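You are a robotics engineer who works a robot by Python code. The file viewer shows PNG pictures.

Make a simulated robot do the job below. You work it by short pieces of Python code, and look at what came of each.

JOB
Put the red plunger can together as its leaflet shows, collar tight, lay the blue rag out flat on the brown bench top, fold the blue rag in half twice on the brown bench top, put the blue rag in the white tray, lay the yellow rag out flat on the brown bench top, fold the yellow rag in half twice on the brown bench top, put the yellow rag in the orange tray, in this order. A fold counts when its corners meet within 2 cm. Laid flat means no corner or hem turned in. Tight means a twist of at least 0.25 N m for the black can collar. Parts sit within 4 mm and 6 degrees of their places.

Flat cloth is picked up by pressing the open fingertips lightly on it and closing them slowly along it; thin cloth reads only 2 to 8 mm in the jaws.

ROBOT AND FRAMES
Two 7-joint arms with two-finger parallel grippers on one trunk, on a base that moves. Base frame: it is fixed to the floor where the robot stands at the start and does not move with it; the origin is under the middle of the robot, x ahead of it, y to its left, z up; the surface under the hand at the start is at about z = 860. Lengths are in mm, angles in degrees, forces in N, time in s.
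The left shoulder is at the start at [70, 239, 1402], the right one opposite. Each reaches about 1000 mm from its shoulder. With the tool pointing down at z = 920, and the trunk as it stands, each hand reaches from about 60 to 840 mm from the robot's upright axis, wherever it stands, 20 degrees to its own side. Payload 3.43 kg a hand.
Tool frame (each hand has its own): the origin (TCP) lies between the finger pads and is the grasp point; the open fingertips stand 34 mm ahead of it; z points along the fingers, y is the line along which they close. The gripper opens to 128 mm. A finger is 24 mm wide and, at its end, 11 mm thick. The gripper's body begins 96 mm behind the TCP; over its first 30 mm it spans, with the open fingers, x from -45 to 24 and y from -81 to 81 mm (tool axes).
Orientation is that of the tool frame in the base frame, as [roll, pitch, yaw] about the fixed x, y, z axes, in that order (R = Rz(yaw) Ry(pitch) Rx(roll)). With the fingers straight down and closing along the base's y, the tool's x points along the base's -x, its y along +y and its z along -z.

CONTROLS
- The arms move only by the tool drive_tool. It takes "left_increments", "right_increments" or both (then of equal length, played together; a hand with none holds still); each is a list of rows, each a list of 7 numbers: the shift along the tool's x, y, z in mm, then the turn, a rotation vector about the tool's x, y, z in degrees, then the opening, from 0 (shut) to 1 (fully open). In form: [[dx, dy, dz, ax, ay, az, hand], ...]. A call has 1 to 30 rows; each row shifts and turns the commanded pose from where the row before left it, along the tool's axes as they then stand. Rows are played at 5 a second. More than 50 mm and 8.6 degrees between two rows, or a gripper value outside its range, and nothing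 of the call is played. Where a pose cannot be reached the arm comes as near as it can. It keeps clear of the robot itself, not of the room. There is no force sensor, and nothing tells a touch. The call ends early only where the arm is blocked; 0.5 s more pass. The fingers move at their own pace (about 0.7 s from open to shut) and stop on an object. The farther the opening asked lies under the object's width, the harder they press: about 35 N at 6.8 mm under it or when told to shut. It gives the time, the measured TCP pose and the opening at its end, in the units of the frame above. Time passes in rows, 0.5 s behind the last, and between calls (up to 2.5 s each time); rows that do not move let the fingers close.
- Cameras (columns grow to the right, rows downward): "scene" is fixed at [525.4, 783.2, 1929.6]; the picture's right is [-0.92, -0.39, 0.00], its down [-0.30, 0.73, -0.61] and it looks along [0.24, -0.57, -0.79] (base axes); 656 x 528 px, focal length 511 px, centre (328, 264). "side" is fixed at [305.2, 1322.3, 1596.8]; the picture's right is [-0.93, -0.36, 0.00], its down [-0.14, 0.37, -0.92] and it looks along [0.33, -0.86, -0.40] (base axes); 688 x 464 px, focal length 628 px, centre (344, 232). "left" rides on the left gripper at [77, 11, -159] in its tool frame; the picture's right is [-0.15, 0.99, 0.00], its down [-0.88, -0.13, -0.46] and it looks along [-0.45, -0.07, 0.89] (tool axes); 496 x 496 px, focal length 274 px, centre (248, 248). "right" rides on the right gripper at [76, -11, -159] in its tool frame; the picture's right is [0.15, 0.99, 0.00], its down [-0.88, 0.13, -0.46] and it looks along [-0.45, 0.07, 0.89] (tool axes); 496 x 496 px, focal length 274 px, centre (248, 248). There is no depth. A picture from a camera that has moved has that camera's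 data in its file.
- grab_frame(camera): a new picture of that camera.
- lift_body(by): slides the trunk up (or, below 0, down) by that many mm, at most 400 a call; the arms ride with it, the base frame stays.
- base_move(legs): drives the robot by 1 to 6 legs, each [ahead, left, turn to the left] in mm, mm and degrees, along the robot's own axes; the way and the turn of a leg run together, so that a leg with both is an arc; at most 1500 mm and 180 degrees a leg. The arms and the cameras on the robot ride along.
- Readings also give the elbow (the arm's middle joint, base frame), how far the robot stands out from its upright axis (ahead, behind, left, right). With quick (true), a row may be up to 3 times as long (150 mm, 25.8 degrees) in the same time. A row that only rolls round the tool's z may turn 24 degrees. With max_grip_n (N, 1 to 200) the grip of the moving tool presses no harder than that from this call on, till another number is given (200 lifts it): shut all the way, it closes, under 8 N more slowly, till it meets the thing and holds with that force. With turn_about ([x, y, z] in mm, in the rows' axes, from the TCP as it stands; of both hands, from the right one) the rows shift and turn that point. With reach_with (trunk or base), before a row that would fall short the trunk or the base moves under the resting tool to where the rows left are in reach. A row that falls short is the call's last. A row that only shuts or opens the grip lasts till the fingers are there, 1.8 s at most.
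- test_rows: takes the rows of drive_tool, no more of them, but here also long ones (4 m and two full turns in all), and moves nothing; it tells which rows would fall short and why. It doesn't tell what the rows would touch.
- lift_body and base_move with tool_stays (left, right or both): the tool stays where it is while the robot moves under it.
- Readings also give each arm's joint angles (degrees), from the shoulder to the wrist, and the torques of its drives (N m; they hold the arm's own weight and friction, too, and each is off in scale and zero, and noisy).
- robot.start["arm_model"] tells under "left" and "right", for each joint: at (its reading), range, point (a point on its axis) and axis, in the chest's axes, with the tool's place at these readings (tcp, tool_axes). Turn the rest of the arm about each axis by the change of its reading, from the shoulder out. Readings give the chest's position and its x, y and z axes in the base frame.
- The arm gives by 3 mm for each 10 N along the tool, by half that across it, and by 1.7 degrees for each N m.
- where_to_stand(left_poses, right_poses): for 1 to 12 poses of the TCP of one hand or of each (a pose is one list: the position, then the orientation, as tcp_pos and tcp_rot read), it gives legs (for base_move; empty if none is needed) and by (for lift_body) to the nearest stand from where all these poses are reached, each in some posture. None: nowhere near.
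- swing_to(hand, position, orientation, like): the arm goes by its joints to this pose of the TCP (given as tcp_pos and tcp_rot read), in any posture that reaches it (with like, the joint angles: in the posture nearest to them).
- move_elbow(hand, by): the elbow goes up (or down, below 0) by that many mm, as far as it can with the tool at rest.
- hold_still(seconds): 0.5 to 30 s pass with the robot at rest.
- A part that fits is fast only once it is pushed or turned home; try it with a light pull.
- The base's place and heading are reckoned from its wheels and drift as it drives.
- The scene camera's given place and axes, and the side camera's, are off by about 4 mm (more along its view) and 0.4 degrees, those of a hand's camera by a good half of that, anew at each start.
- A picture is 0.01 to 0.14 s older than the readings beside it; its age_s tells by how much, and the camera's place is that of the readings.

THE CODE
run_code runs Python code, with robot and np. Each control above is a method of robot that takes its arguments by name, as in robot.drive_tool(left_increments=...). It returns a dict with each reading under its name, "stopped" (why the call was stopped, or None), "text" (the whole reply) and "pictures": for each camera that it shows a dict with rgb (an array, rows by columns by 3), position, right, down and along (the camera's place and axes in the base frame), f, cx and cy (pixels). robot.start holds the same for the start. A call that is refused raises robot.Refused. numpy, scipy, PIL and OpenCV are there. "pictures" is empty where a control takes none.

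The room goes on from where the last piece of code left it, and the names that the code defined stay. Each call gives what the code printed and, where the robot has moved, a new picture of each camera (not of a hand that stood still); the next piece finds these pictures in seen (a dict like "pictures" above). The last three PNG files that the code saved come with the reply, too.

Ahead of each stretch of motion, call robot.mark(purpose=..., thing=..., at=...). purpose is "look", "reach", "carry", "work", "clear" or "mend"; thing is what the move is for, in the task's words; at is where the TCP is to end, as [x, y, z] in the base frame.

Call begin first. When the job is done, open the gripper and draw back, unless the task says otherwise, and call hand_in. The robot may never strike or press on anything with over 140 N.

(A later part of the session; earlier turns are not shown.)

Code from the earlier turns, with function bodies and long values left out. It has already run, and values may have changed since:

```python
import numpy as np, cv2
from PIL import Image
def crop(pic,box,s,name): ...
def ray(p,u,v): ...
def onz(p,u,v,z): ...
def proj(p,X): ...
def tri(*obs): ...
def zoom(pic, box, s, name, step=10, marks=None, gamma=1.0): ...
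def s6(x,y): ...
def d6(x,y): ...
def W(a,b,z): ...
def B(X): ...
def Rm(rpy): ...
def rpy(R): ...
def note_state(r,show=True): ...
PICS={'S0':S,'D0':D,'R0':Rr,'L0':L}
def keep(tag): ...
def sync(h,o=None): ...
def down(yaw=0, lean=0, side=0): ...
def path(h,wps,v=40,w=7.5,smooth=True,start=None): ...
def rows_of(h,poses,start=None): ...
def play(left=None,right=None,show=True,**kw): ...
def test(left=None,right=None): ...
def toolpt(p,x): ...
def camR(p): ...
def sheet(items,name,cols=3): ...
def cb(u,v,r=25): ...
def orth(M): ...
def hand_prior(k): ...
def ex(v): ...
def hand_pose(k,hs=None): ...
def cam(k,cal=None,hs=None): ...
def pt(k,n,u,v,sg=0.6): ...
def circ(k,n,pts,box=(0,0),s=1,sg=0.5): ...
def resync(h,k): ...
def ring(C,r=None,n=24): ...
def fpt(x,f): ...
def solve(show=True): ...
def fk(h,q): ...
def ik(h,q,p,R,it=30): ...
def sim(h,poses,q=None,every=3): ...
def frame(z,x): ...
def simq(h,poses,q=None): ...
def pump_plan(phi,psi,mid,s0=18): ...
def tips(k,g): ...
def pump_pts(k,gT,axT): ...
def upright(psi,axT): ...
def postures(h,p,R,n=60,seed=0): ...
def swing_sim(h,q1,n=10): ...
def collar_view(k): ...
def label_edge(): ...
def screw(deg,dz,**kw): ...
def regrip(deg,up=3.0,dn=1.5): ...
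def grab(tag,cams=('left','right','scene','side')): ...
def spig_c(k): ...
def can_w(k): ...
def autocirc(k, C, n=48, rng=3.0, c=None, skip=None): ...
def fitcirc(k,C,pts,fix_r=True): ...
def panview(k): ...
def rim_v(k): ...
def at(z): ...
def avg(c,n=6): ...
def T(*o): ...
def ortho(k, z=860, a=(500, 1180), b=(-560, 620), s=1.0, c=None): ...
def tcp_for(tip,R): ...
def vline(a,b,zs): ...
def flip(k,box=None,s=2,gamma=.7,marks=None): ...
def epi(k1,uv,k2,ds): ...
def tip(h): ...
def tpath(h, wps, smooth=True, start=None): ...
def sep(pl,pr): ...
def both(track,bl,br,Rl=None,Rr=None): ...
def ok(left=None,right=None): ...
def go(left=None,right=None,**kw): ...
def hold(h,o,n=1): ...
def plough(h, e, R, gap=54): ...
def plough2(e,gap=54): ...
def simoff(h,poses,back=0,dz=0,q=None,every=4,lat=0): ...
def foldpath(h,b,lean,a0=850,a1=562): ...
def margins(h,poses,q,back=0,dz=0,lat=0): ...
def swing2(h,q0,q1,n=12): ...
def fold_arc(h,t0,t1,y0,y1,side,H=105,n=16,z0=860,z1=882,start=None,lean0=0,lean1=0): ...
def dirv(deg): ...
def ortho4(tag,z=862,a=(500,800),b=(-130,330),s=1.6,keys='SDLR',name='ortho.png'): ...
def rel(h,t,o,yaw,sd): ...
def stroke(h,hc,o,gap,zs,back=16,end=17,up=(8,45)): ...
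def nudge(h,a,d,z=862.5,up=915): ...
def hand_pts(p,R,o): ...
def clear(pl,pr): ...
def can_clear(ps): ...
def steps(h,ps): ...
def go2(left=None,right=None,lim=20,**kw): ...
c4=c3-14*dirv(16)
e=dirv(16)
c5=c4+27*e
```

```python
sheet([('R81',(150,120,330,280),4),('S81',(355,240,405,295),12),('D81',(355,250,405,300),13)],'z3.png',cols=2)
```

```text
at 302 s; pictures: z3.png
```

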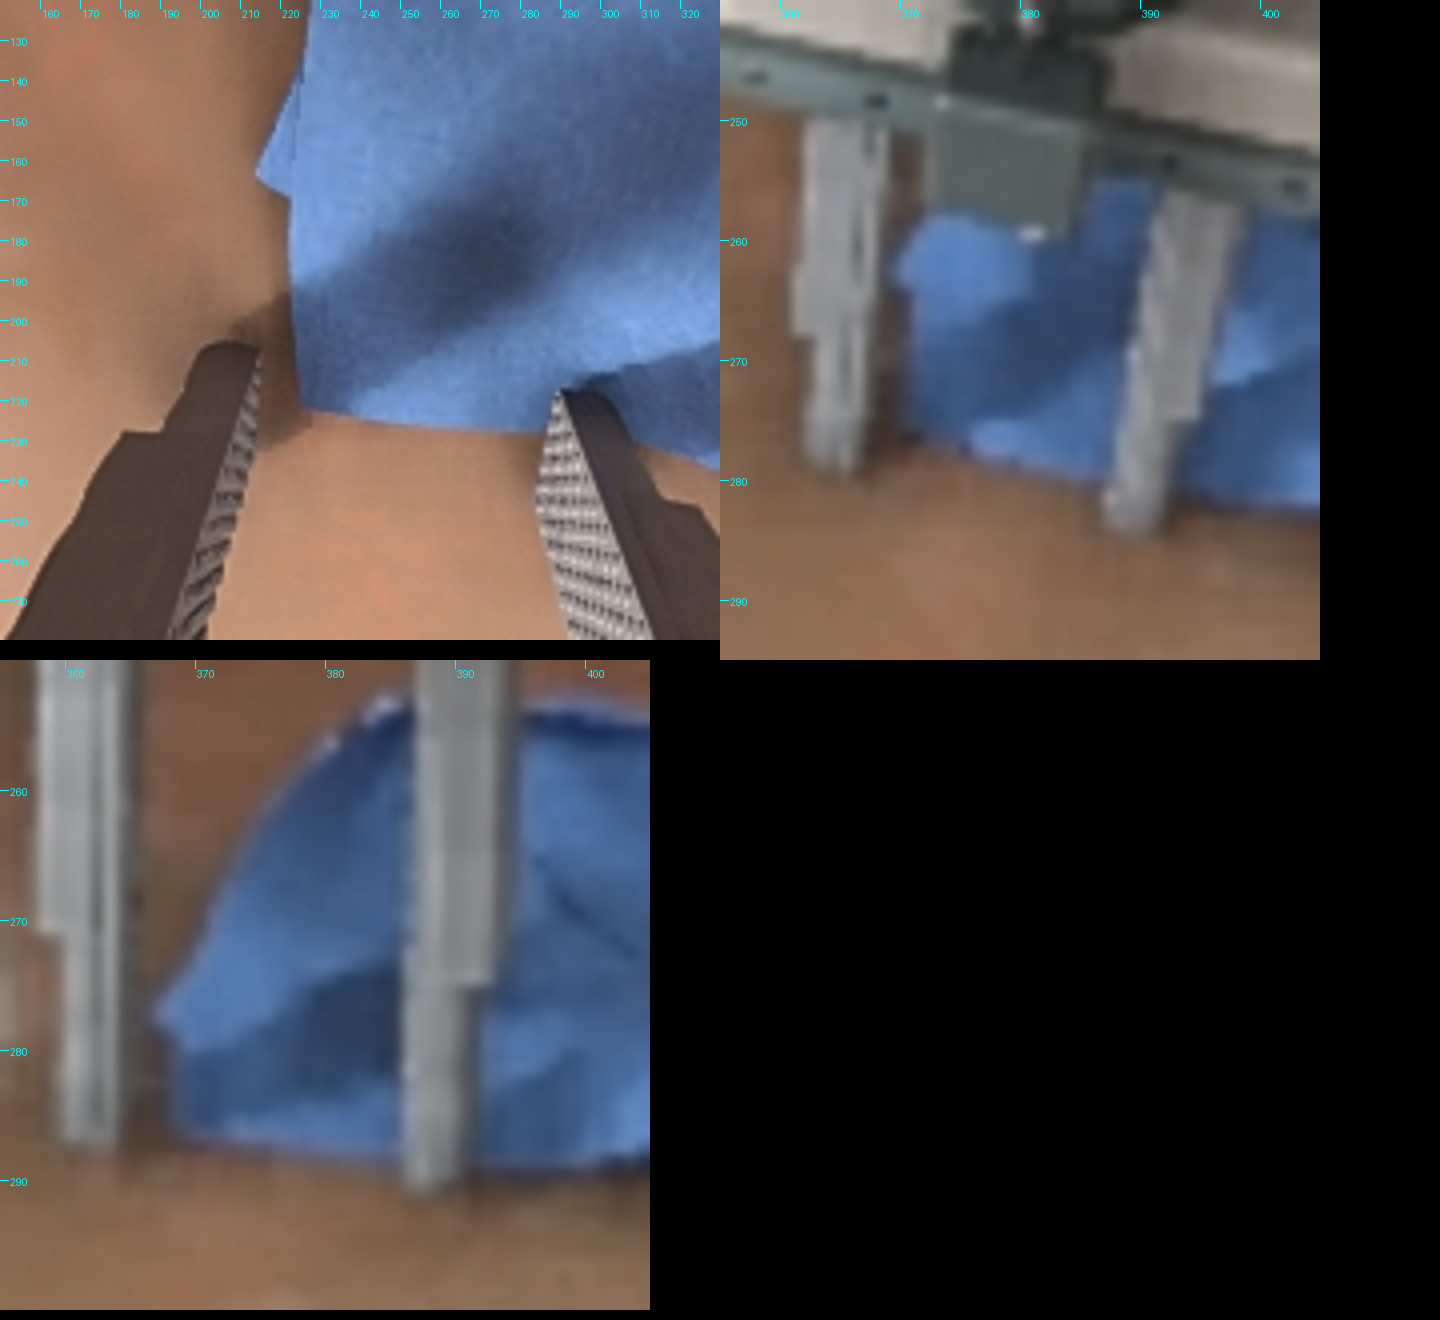

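```python
pin=c5-26.8*e;e2=dirv(4);c6=pin+26.8*e2;c7=pin+2*e2
go(right=tpath('right',[dict(t=(*c6,856.5),R=down(94,0,-1.3),n=2),dict(t=(*c7,856.5),o=0,n=8)],smooth=False))
grab(82);sheet([('R82',(150,120,330,280),4),('S82',(355,240,405,295),12)],'z.png',cols=2)
```

```text
t 303.9 stopped None
  left [776.7, 173.3, 1043.5] bench [ 737.4  299.1 1043.5] [179.9, 0.2, 40.7] gap 32.4 q [72.3, 38.9, -86.7, 117.4, 74.1, -89.1, -51.3] elb [ 640.  623. 1295.]
  right [686.6, 13.7, 895.3] bench [674.9 126.8 895.3] [178.9, -0.2, -95.3] gap 7.5 q [66.7, 17.3, -105.3, 106.2, 62.4, -76.4, 0.6] elb [ 677. -196. 1229.]
  err right [2.4 0.4 4.8] [-0.19 -0.21  0.2 ] tq [16.81, 1.32, 2.05, 3.3, 0.3, 0.19, 0.08]
at 304 s; pictures: scene, right, side, z.png
```

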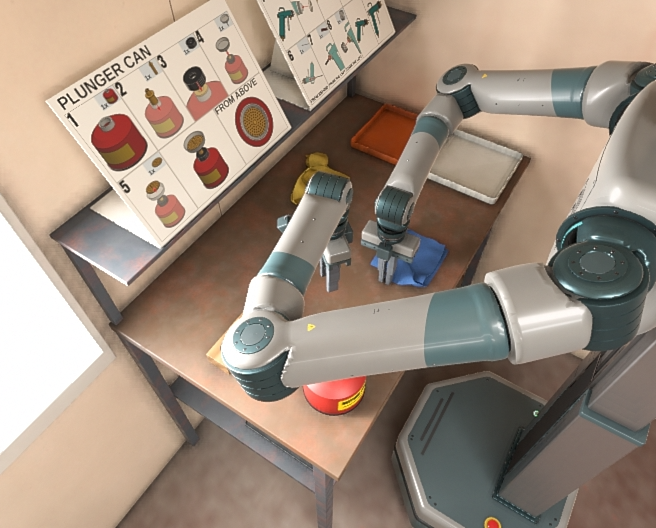

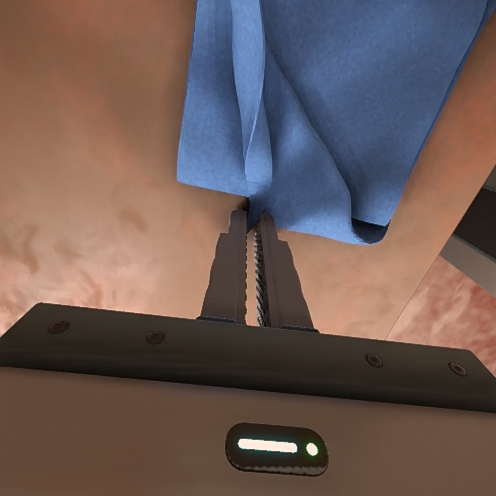

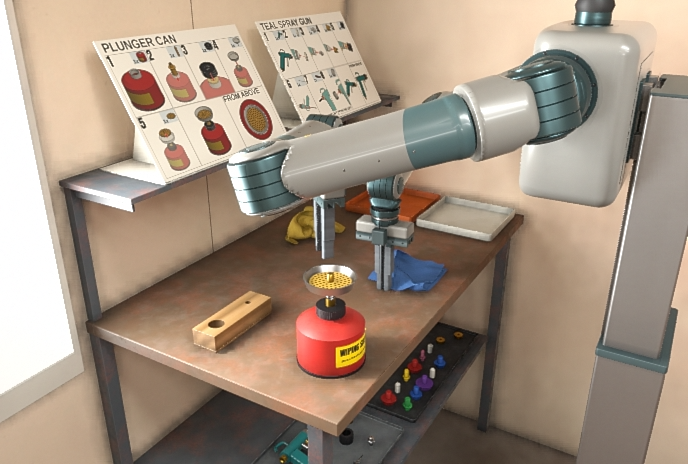

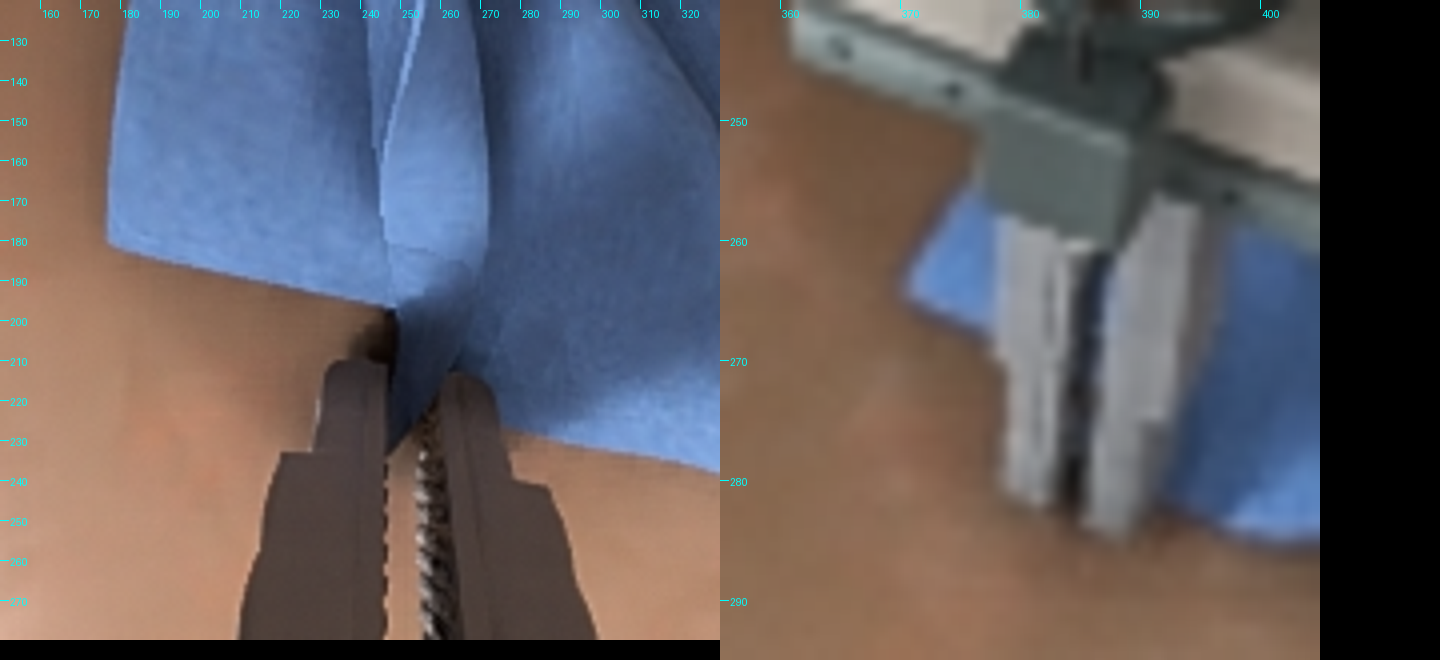

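```python
ortho4(82,z=862,a=(520,780),b=(-110,180),s=2.5,keys='SD')
sheet([('S82',(425,230,460,270),14),('D82',(425,250,460,285),14)],'z.png',cols=2)
```

```text
at 304 s; pictures: ortho.png, z.png
```

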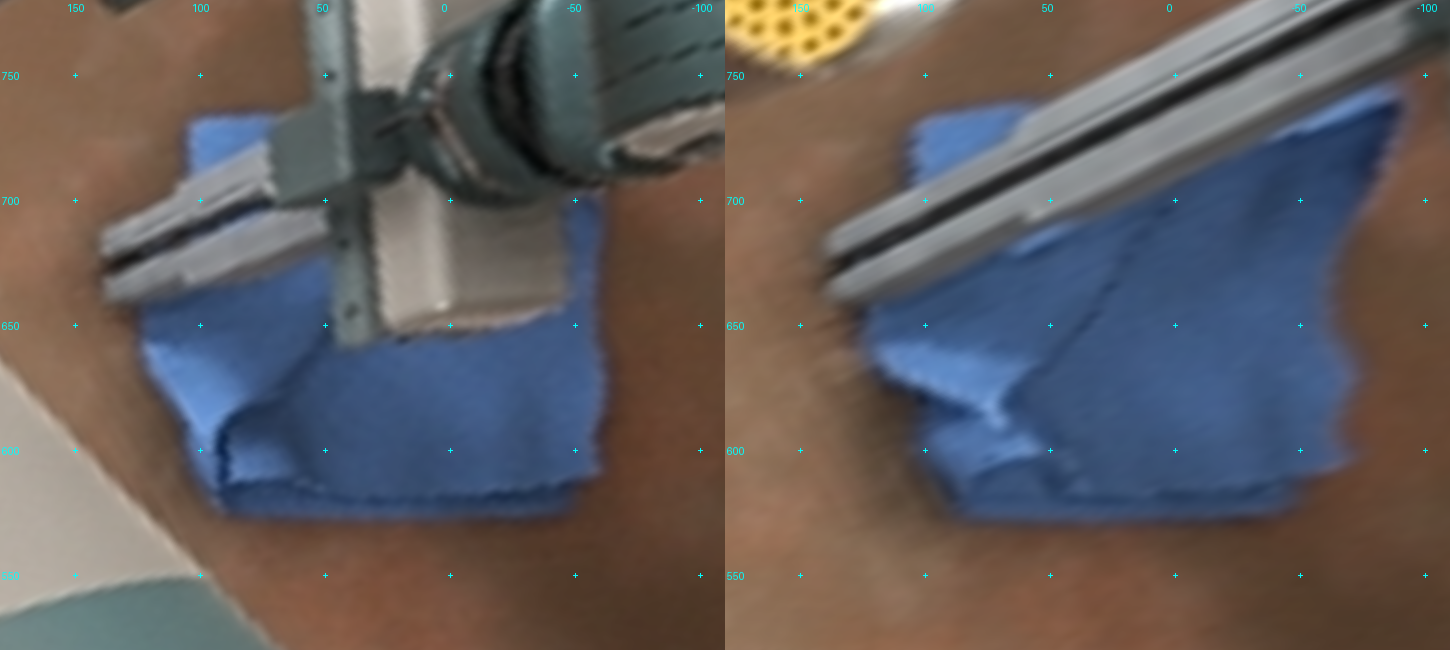

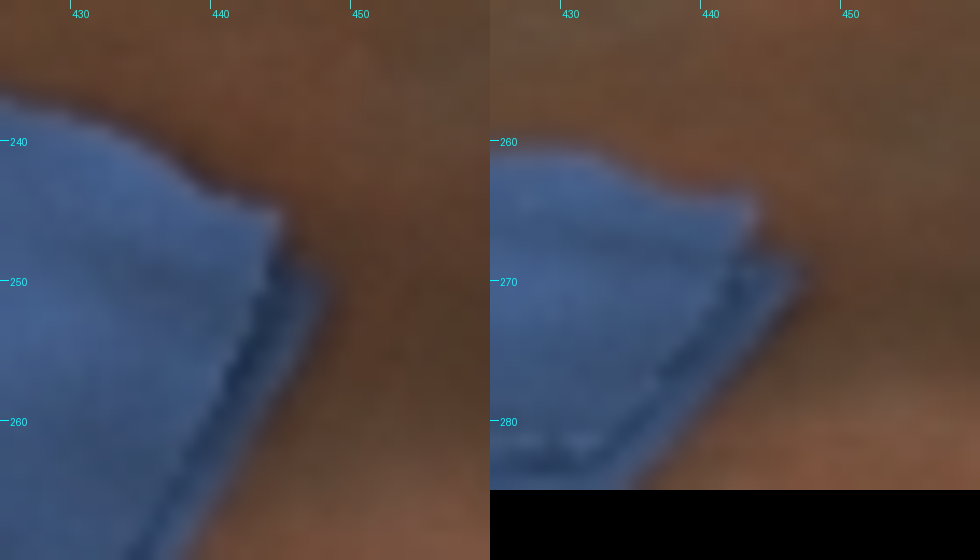

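```python
tt=np.array([577,-3.])
fr=fold_arc('right',c7,tt,94,180,35,H=62,n=16,z0=862,z1=893)
print(simq('right',fr)[1:])
robot.mark(purpose='work',thing='blue rag, last corner of the second fold',at=[float(x) for x in fr[-1][0]])
go2(right=fr);grab(83);ortho4(83,z=866,a=(520,780),b=(-110,180),s=2.5,keys='SR')
```

```text
(np.float64(0.12008790647550757), array([ 90.,  41.,  11.,   6., 100.,  38.,  89.]))
clear 72 can 88 [(np.float64(17.2), np.float64(6.7))]
t 308.4 stopped None
  left [778.3, 171.7, 1044.4] bench [ 739.3  297.8 1044.4] [-180.0, 0.1, 40.7] gap 32.4 q [72.4, 38.9, -86.7, 117.3, 74.2, -89.2, -51.3] elb [ 636.  624. 1294.]
  right [565.3, -117.0, 920.1] bench [576.9 -22.1 920.1] [-145.2, 0.0, -9.5] gap 2.0 q [74.8, 54.5, -129.4, 128.0, 45.7, -23.8, -90.7] elb [ 547. -432. 1306.]
  err right [-0.1  0.4 -0.8] [-0.2  0.   0. ] tq [16.76, 4.6, 5.77, 5.15, -0.25, 0.79, 0.01]
at 308 s; pictures: scene, right, side, ortho.png
```

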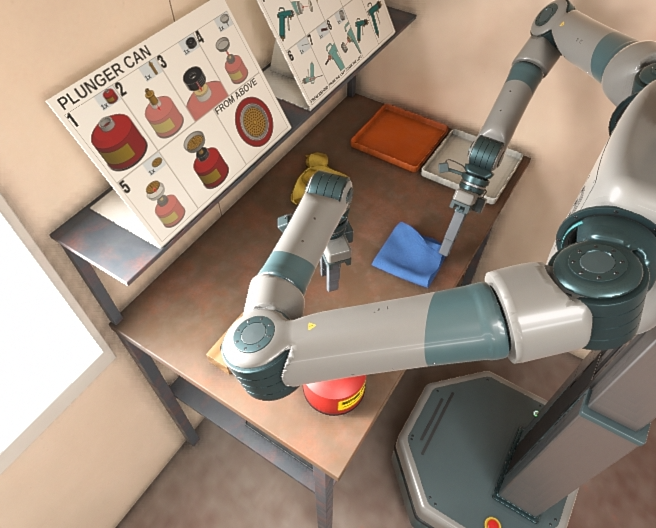

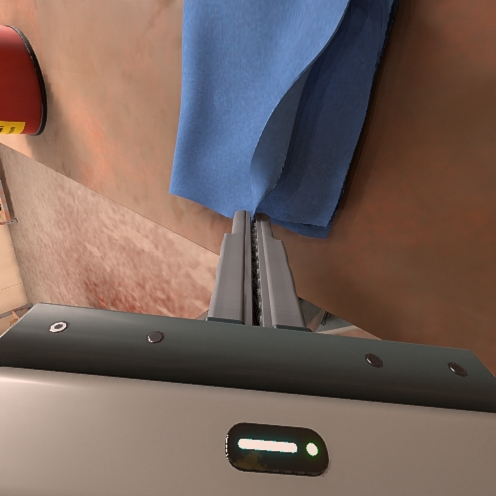

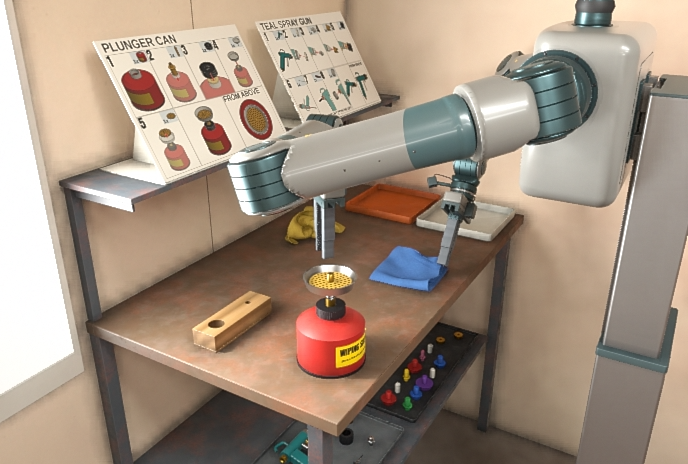

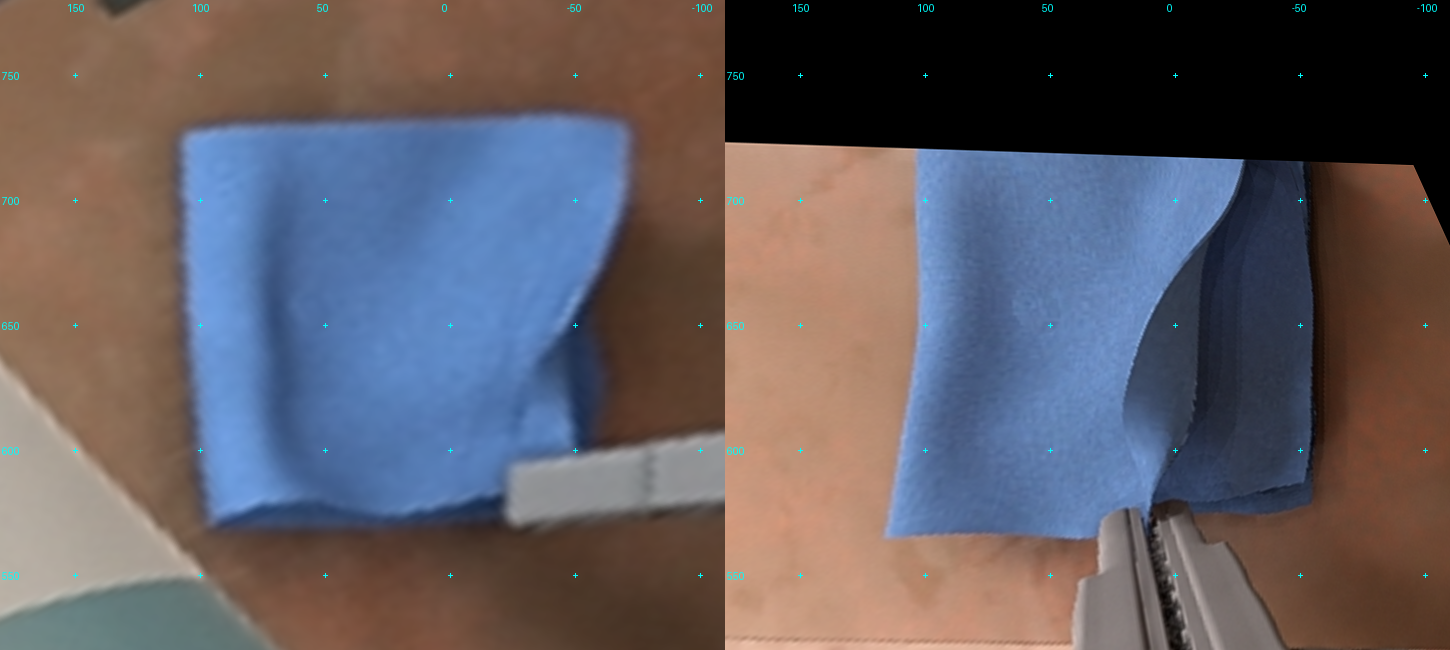

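```python
o2=np.array([0,-1.])
pr=tpath('right',[dict(t=(*(tt+4*o2+[-2,0]),886),n=2),dict(t=(*(tt+5*o2+[-2,0]),886),o=.17,n=2),dict(t=(*(tt+30*o2),897),R=down(180,0,24),n=3),dict(t=(605,-30,945),R=down(180),o=.25,n=4)])
robot.mark(purpose='clear',thing='blue rag, second fold',at=[float(x) for x in pr[-1][0]])
go2(right=pr);grab(84);ortho4(84,z=868,a=(520,780),b=(-110,180),s=2.5,keys='SDR')
```

```text
clear 210 can 88 [(np.float64(15.4), np.float64(6.0))]
t 311.6 stopped None
  left [778.3, 172.0, 1044.4] bench [ 739.2  298.1 1044.4] [-180.0, 0.1, 40.7] gap 32.4 q [72.3, 38.9, -86.7, 117.4, 74.0, -89.2, -51.3] elb [ 634.  620. 1294.]
  right [592.3, -130.3, 978.8] bench [605.7 -30.8 978.8] [-179.9, -0.2, -9.3] gap 32.3 q [85.7, 36.9, -123.3, 135.0, 60.3, -68.1, -75.3] elb [ 649. -333. 1354.]
  err right [ 0.7 -0.8 -0.2] [ 0.1 -0.2  0.2] tq [21.9, 1.18, 6.17, 3.49, -0.05, 0.28, -0.01]
at 312 s; pictures: scene, right, side, ortho.png
```

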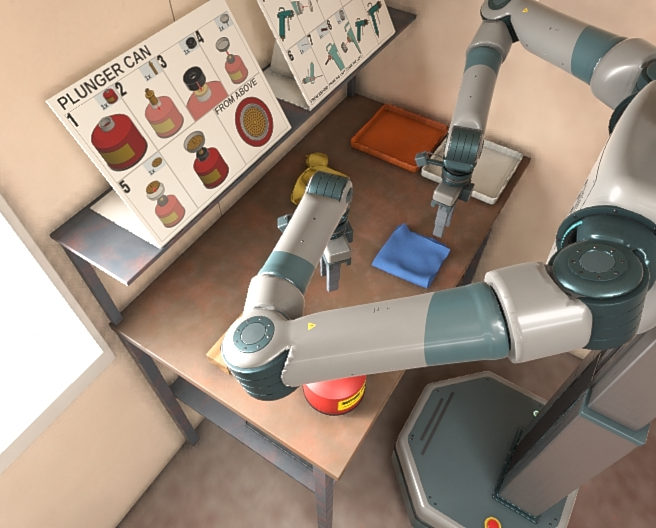

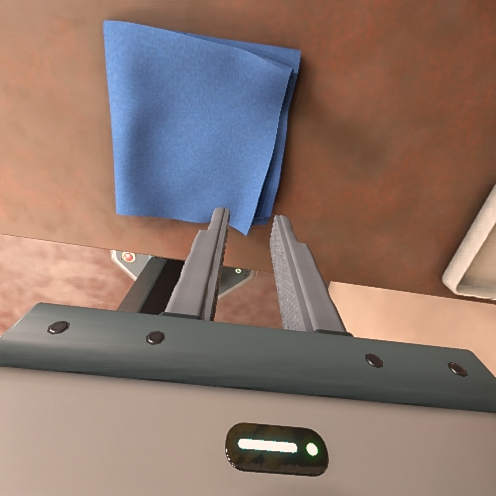

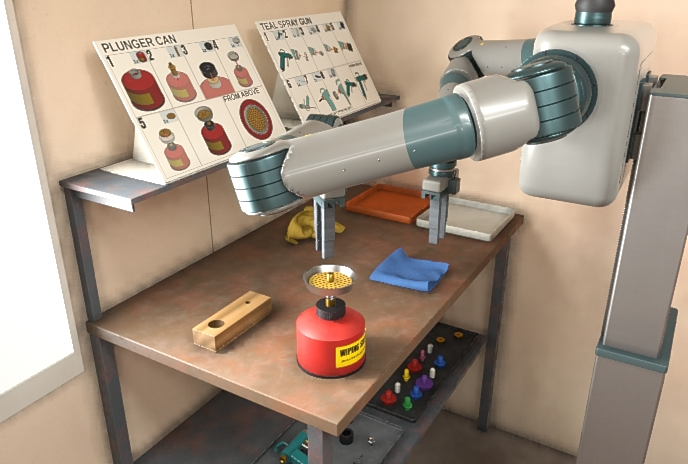

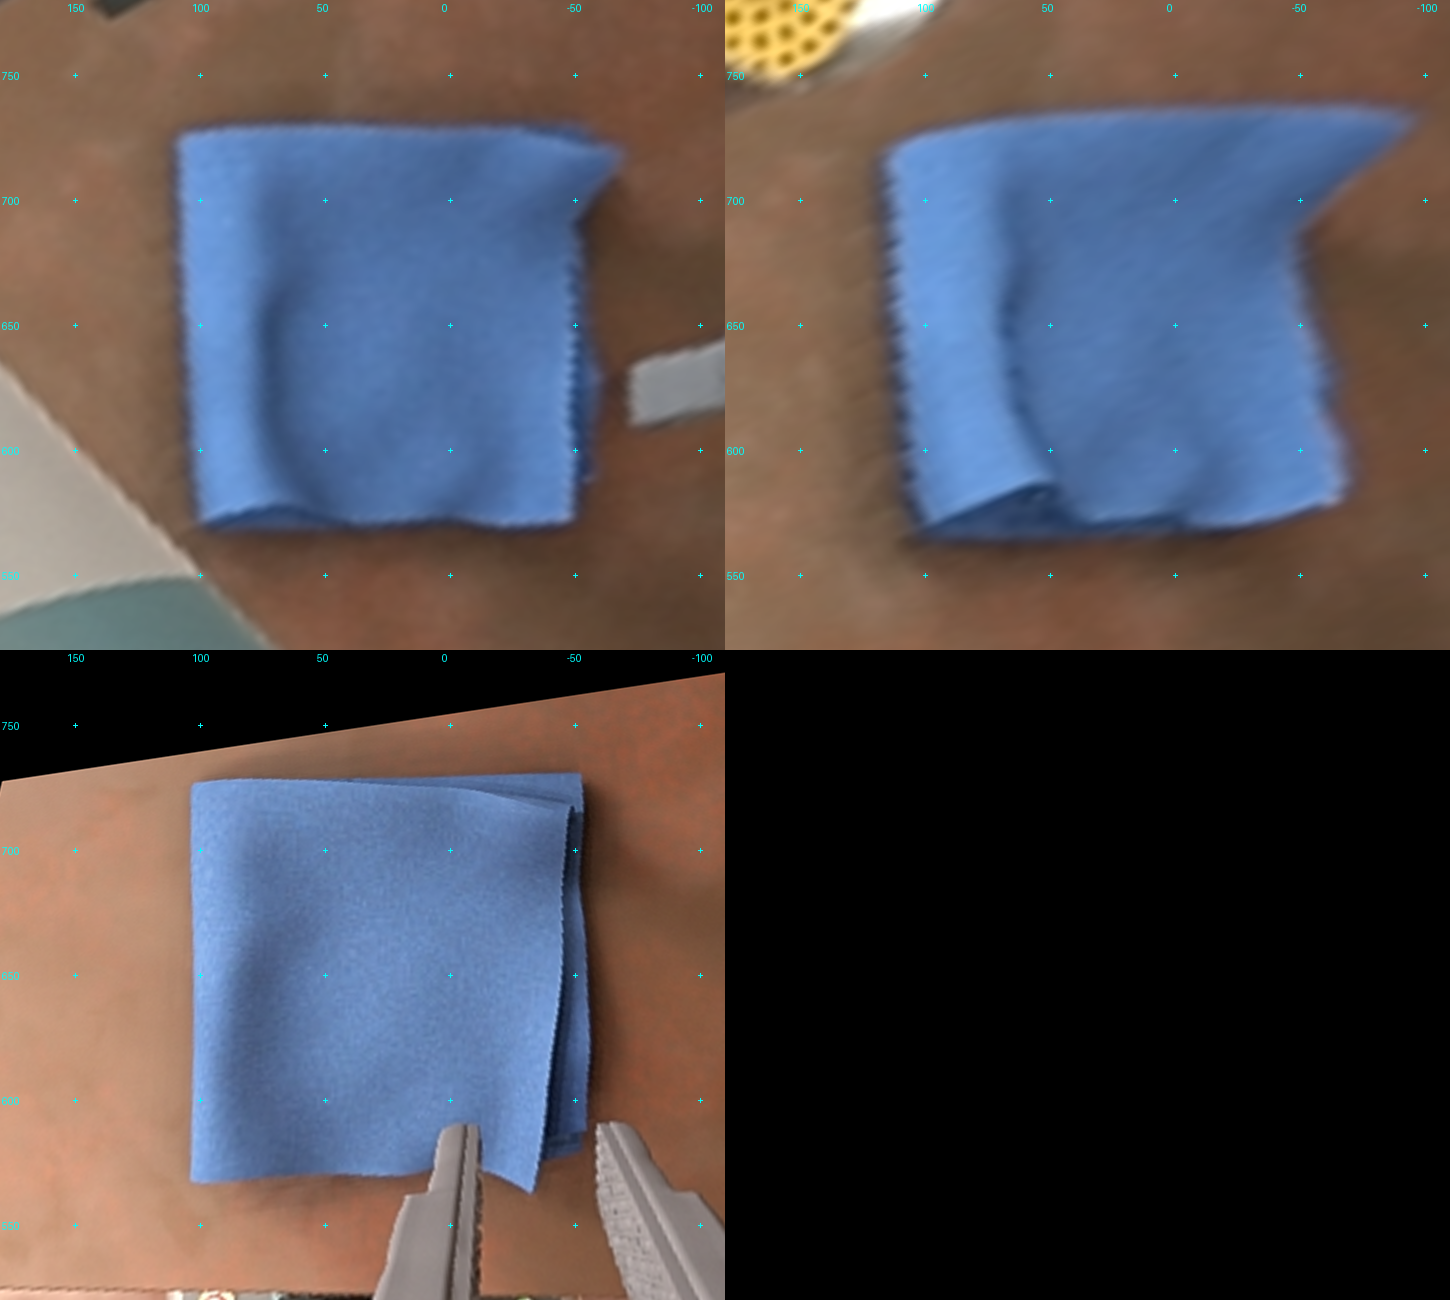

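```python
sheet([('R84',(215,175,305,250),8),('S84',(425,232,460,267),17),('D84',(425,250,460,285),17),('R84',(240,30,320,105),8),('S84',(385,212,420,247),17),('D84',(385,238,420,273),17)],'z.png',cols=3) if False else None
ims=[zoom(PICS[k],b,s,None) for k,b,s in [('R84',(215,175,305,250),7),('S84',(425,232,460,267),16),('D84',(425,250,460,285),16),('R84',(240,30,320,105),7),('S84',(385,212,420,247),16),('D84',(385,238,420,273),16)]]
o=Image.new('RGB',(1900,1130))
for i,im in enumerate(ims): o.paste(im,((i%3)*635,(i//3)*565))
o.save('z.png')
```

```text
at 312 s; pictures: z.png
```

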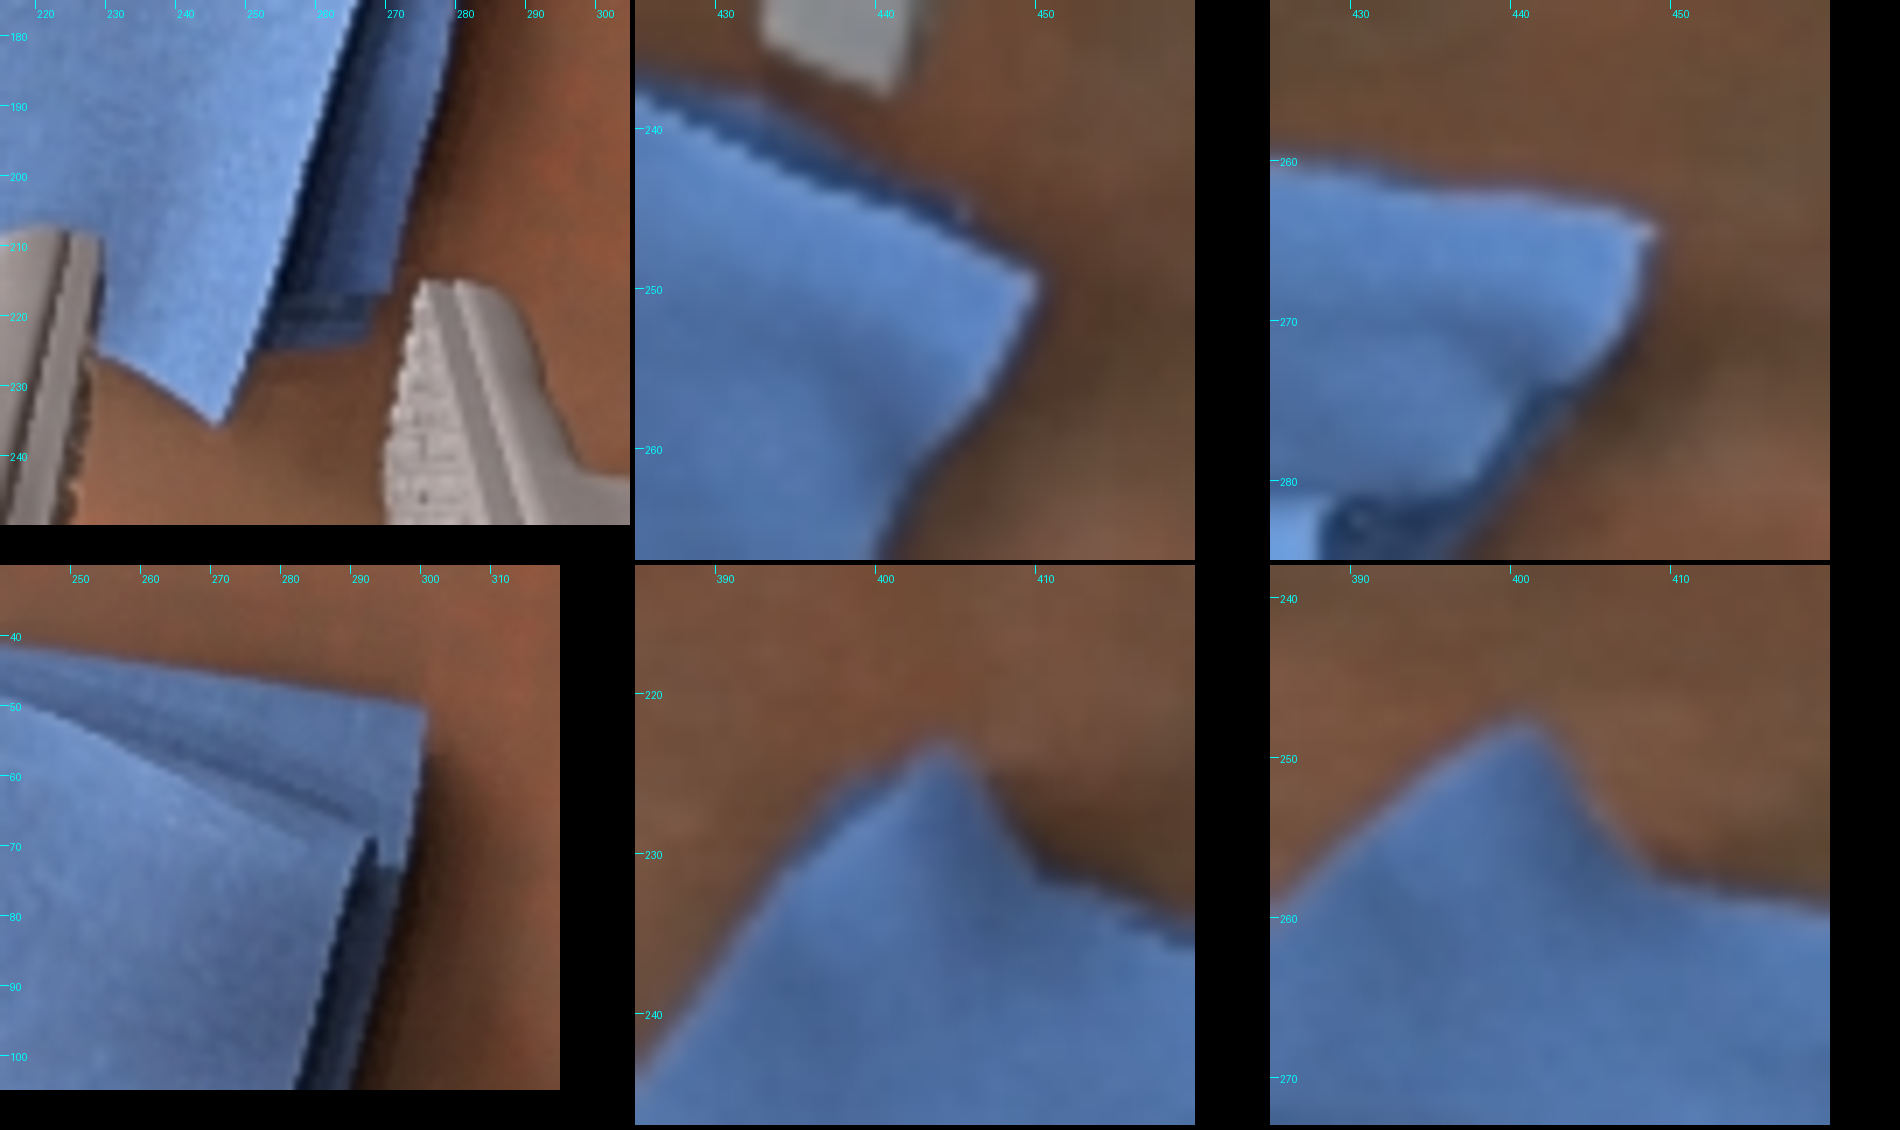

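```python
print('outer',T(('R84',246,236),('S84',450.5,249),('D84',449.7,264)))
print('inner',T(('R84',270.7,217),('S84',445.8,244.8)))
print('bottom',B(onz(cam('R84'),267.3,223.5,861)))
print('A',T(('R84',294,67.5),('S84',404.3,222.7),('D84',401,247)))
print('FRe',B(onz(cam('R84'),301,50.5,864)))
```

```text
outer (array([568.6, -33.1, 885.5]), [2.5, 1.7, 2.0])
inner (array([588.5, -54.3, 870.8]), [0.4, 0.4])
bottom [577.5 -53.2 861. ]
A (array([712.7, -46.9, 894.3]), [2.9, 1.0, 1.9])
FRe [731.7 -52.6 864. ]
at 312 s; pictures: none, as the robot has not moved
```

```python
pr=tpath('right',[dict(t=(690,-12,905),o=.03,n=4),dict(t=(696,-17,884),n=2),dict(t=(710,-33,878),n=2),dict(t=(719,-43,871),n=2),dict(t=(720,-44,862.5),n=2),dict(n=1),dict(t=(718,-42,900),n=2),dict(t=(615,-25,940),o=.25,n=4)])
robot.mark(purpose='work',thing='blue rag, smooth the far corner of the second fold',at=[float(x) for x in W(720,-44,896)])
go2(right=pr);grab(85);ortho4(85,z=868,a=(520,780),b=(-110,180),s=2.5,keys='SR')
def six(tag,boxes,name='z.png'):
    o=Image.new('RGB',(1900,565*((len(boxes)+2)//3)))
    for i,(k,b) in enumerate(boxes):
        s=min(630/(b[2]-b[0]),560/(b[3]-b[1]));o.paste(zoom(PICS[k+str(tag)],b,s,None),((i%3)*635,(i//3)*565))
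    o.save(name)
six(85,[('R',(215,185,305,265)),('S',(425,232,460,267)),('D',(425,250,460,285)),('R',(255,30,335,105)),('S',(385,212,420,247)),('D',(385,238,420,273))])
```

```text
clear 158 can 88 [(np.float64(27.9), np.float64(0.0))]
t 316.4 stopped None
  left [778.5, 172.2, 1044.2] bench [ 739.4  298.3 1044.2] [-180.0, 0.2, 40.7] gap 32.4 q [72.3, 38.9, -86.7, 117.4, 74.1, -89.2, -51.3] elb [ 634.  622. 1295.]
  right [600.7, -124.7, 972.9] bench [613.  -23.8 972.9] [180.0, 0.0, -9.5] gap 31.9 q [85.8, 35.5, -123.5, 132.9, 61.2, -67.2, -76.0] elb [ 655. -329. 1360.]
  err right [-2.   1.2 -1.1] [-0. -0.  0.] tq [22.35, 1.68, 7.24, 3.77, -0.03, 0.22, -0.06]
at 316 s; pictures: scene, right, side, ortho.png, z.png
```

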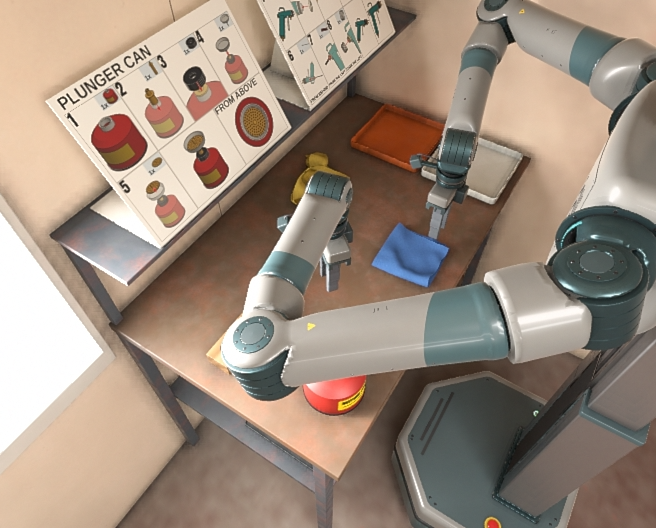

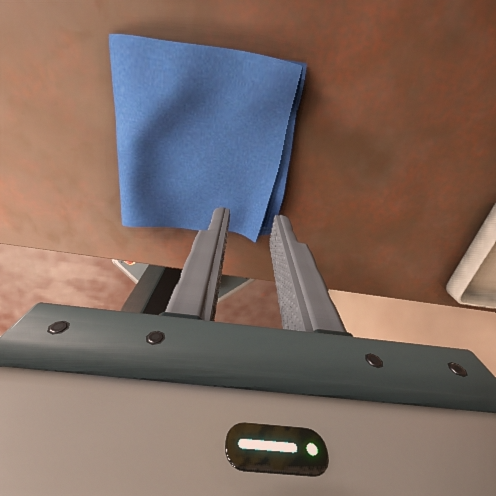

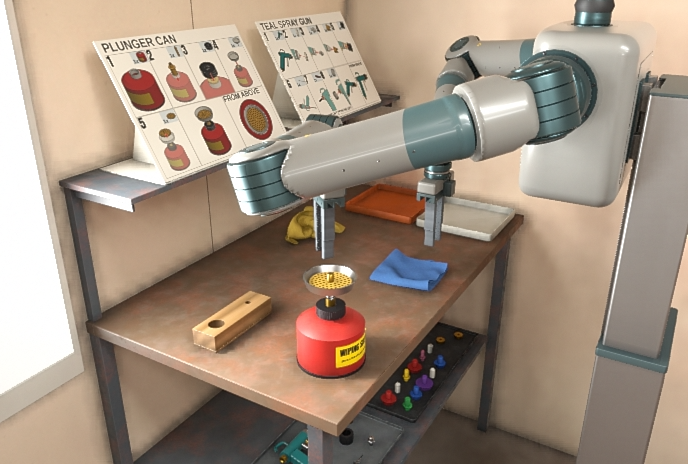

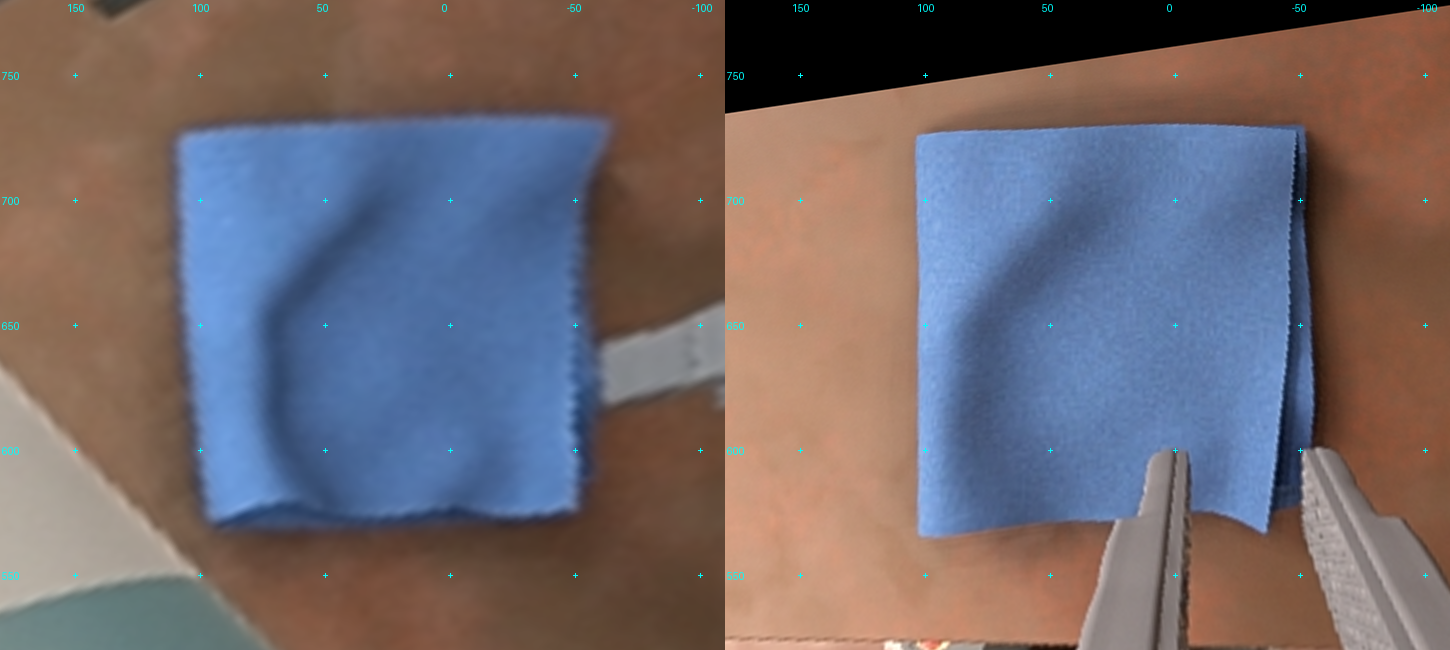

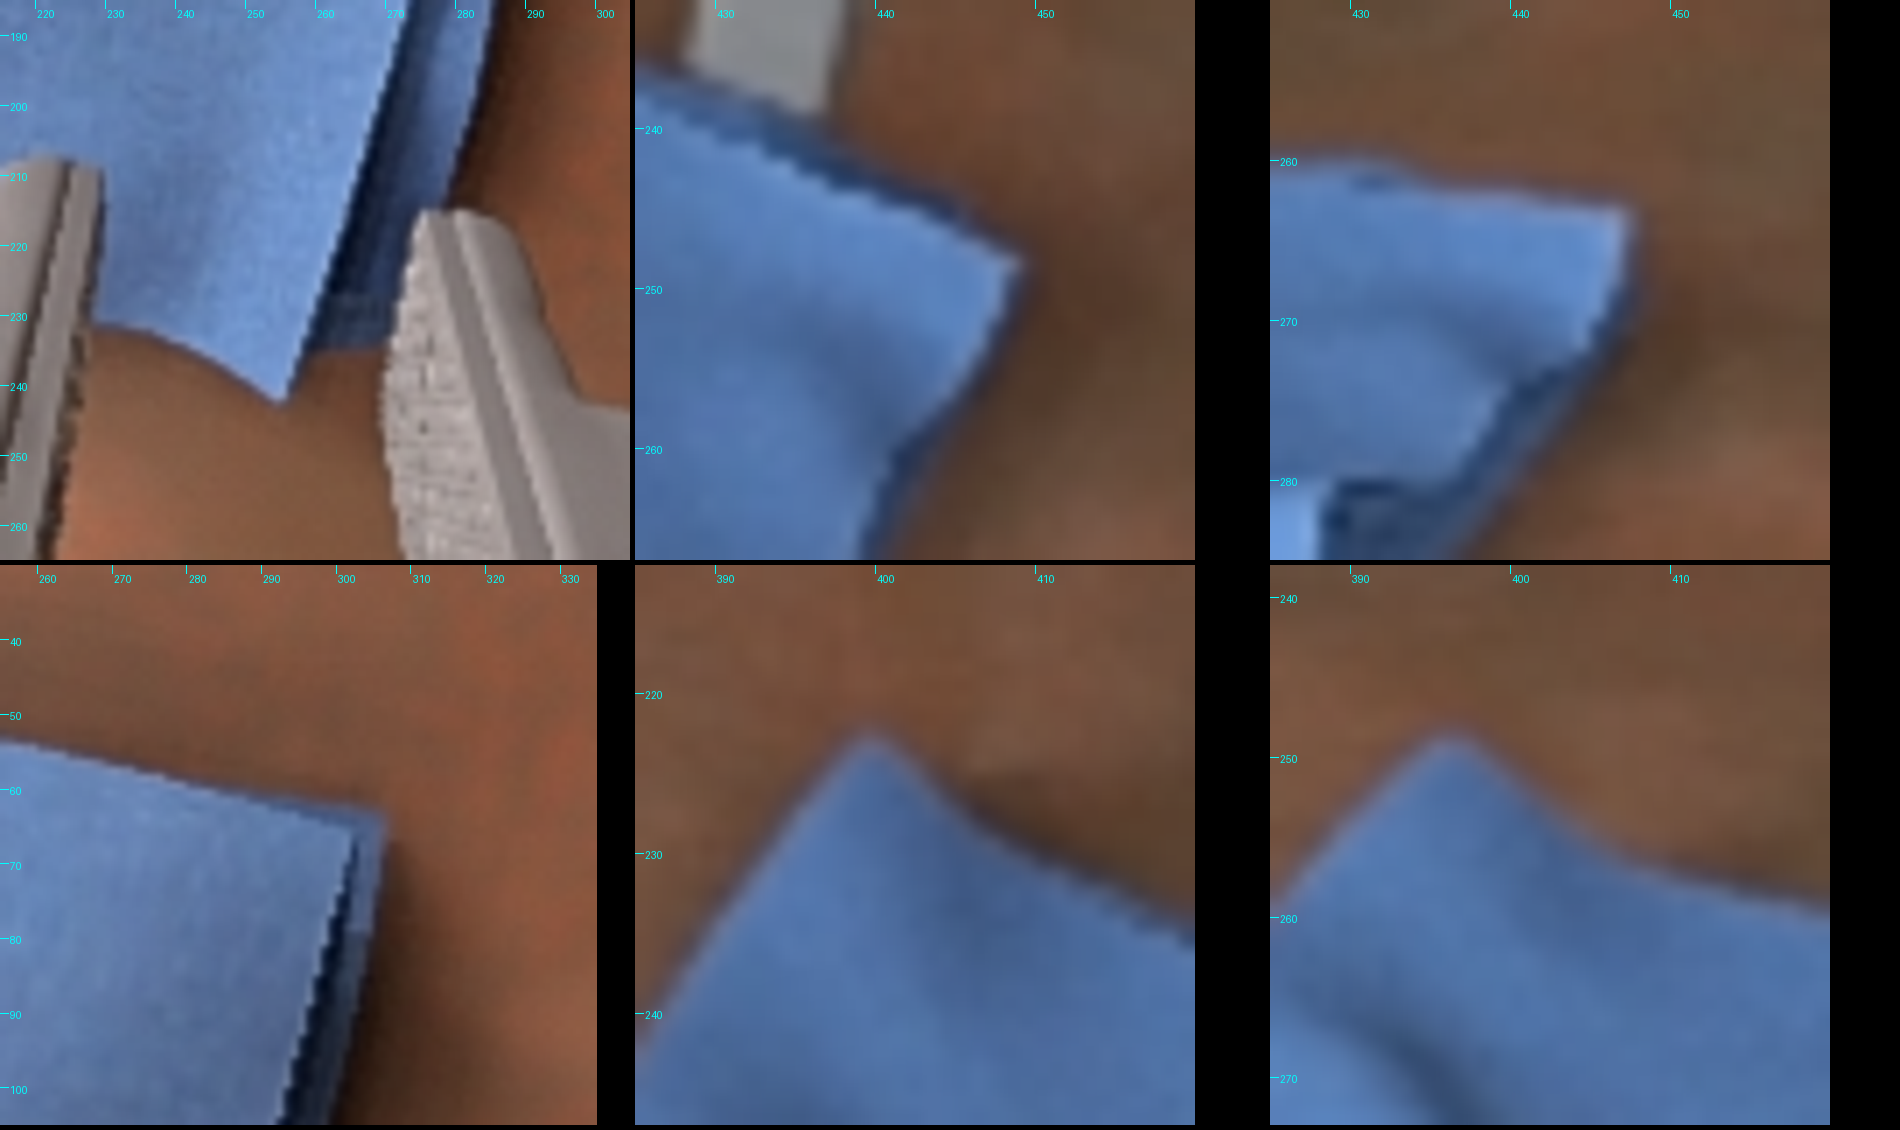

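```python
print('outer',T(('R85',255,242.5),('S85',449.5,248.3),('D85',447.7,263.2)),'A',T(('R85',303,66),('S85',399.7,222.3),('D85',396.3,248.3)))
pr=tpath('right',[dict(t=(588,84,900),o=.03,n=4),dict(t=(588,76,876),n=2),dict(t=(589,20,872),n=3),dict(t=(590,-22,871),n=3),dict(t=(591,-36,868),n=2),dict(t=(591,-37,862.5),n=2),dict(n=1),dict(t=(592,-36,895),n=2),dict(t=(603,-42,940),o=.4,n=3)])
robot.mark(purpose='work',thing='blue rag, smooth the top corner of the second fold',at=[float(x) for x in W(591,-37,896)])
go2(right=pr);grab(86);ortho4(86,z=868,a=(520,780),b=(-110,180),s=2.5,keys='SR')
six(86,[('R',(205,175,295,255)),('S',(425,232,460,267)),('D',(425,250,460,285)),('R',(230,10,310,85)),('S',(385,212,420,247)),('D',(385,238,420,273))])
```

```text
outer (array([573.2, -35.3, 884.9]), [1.8, 1.3, 0.5]) A (array([724.8, -46.3, 888.2]), [0.7, 0.8, 0.8])
clear 115 can 88 [(np.float64(29.8), np.float64(0.0))]
t 321.4 stopped None
  left [778.7, 172.1, 1044.3] bench [ 739.6  298.3 1044.3] [-180.0, 0.1, 40.7] gap 32.4 q [72.3, 38.9, -86.7, 117.3, 74.1, -89.1, -51.3] elb [ 636.  624. 1295.]
  right [587.0, -139.9, 974.1] bench [602.  -41.1 974.1] [-179.9, 0.3, -9.5] gap 51.6 q [83.6, 39.4, -121.7, 134.9, 59.7, -69.3, -77.8] elb [ 639. -347. 1345.]
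  err right [-1.   0.9  0.1] [ 0.1  0.3 -0. ] tq [21.34, 2.26, 6.82, 3.72, -0.03, 0.14, -0.02]
at 321 s; pictures: scene, right, side, ortho.png, z.png
```

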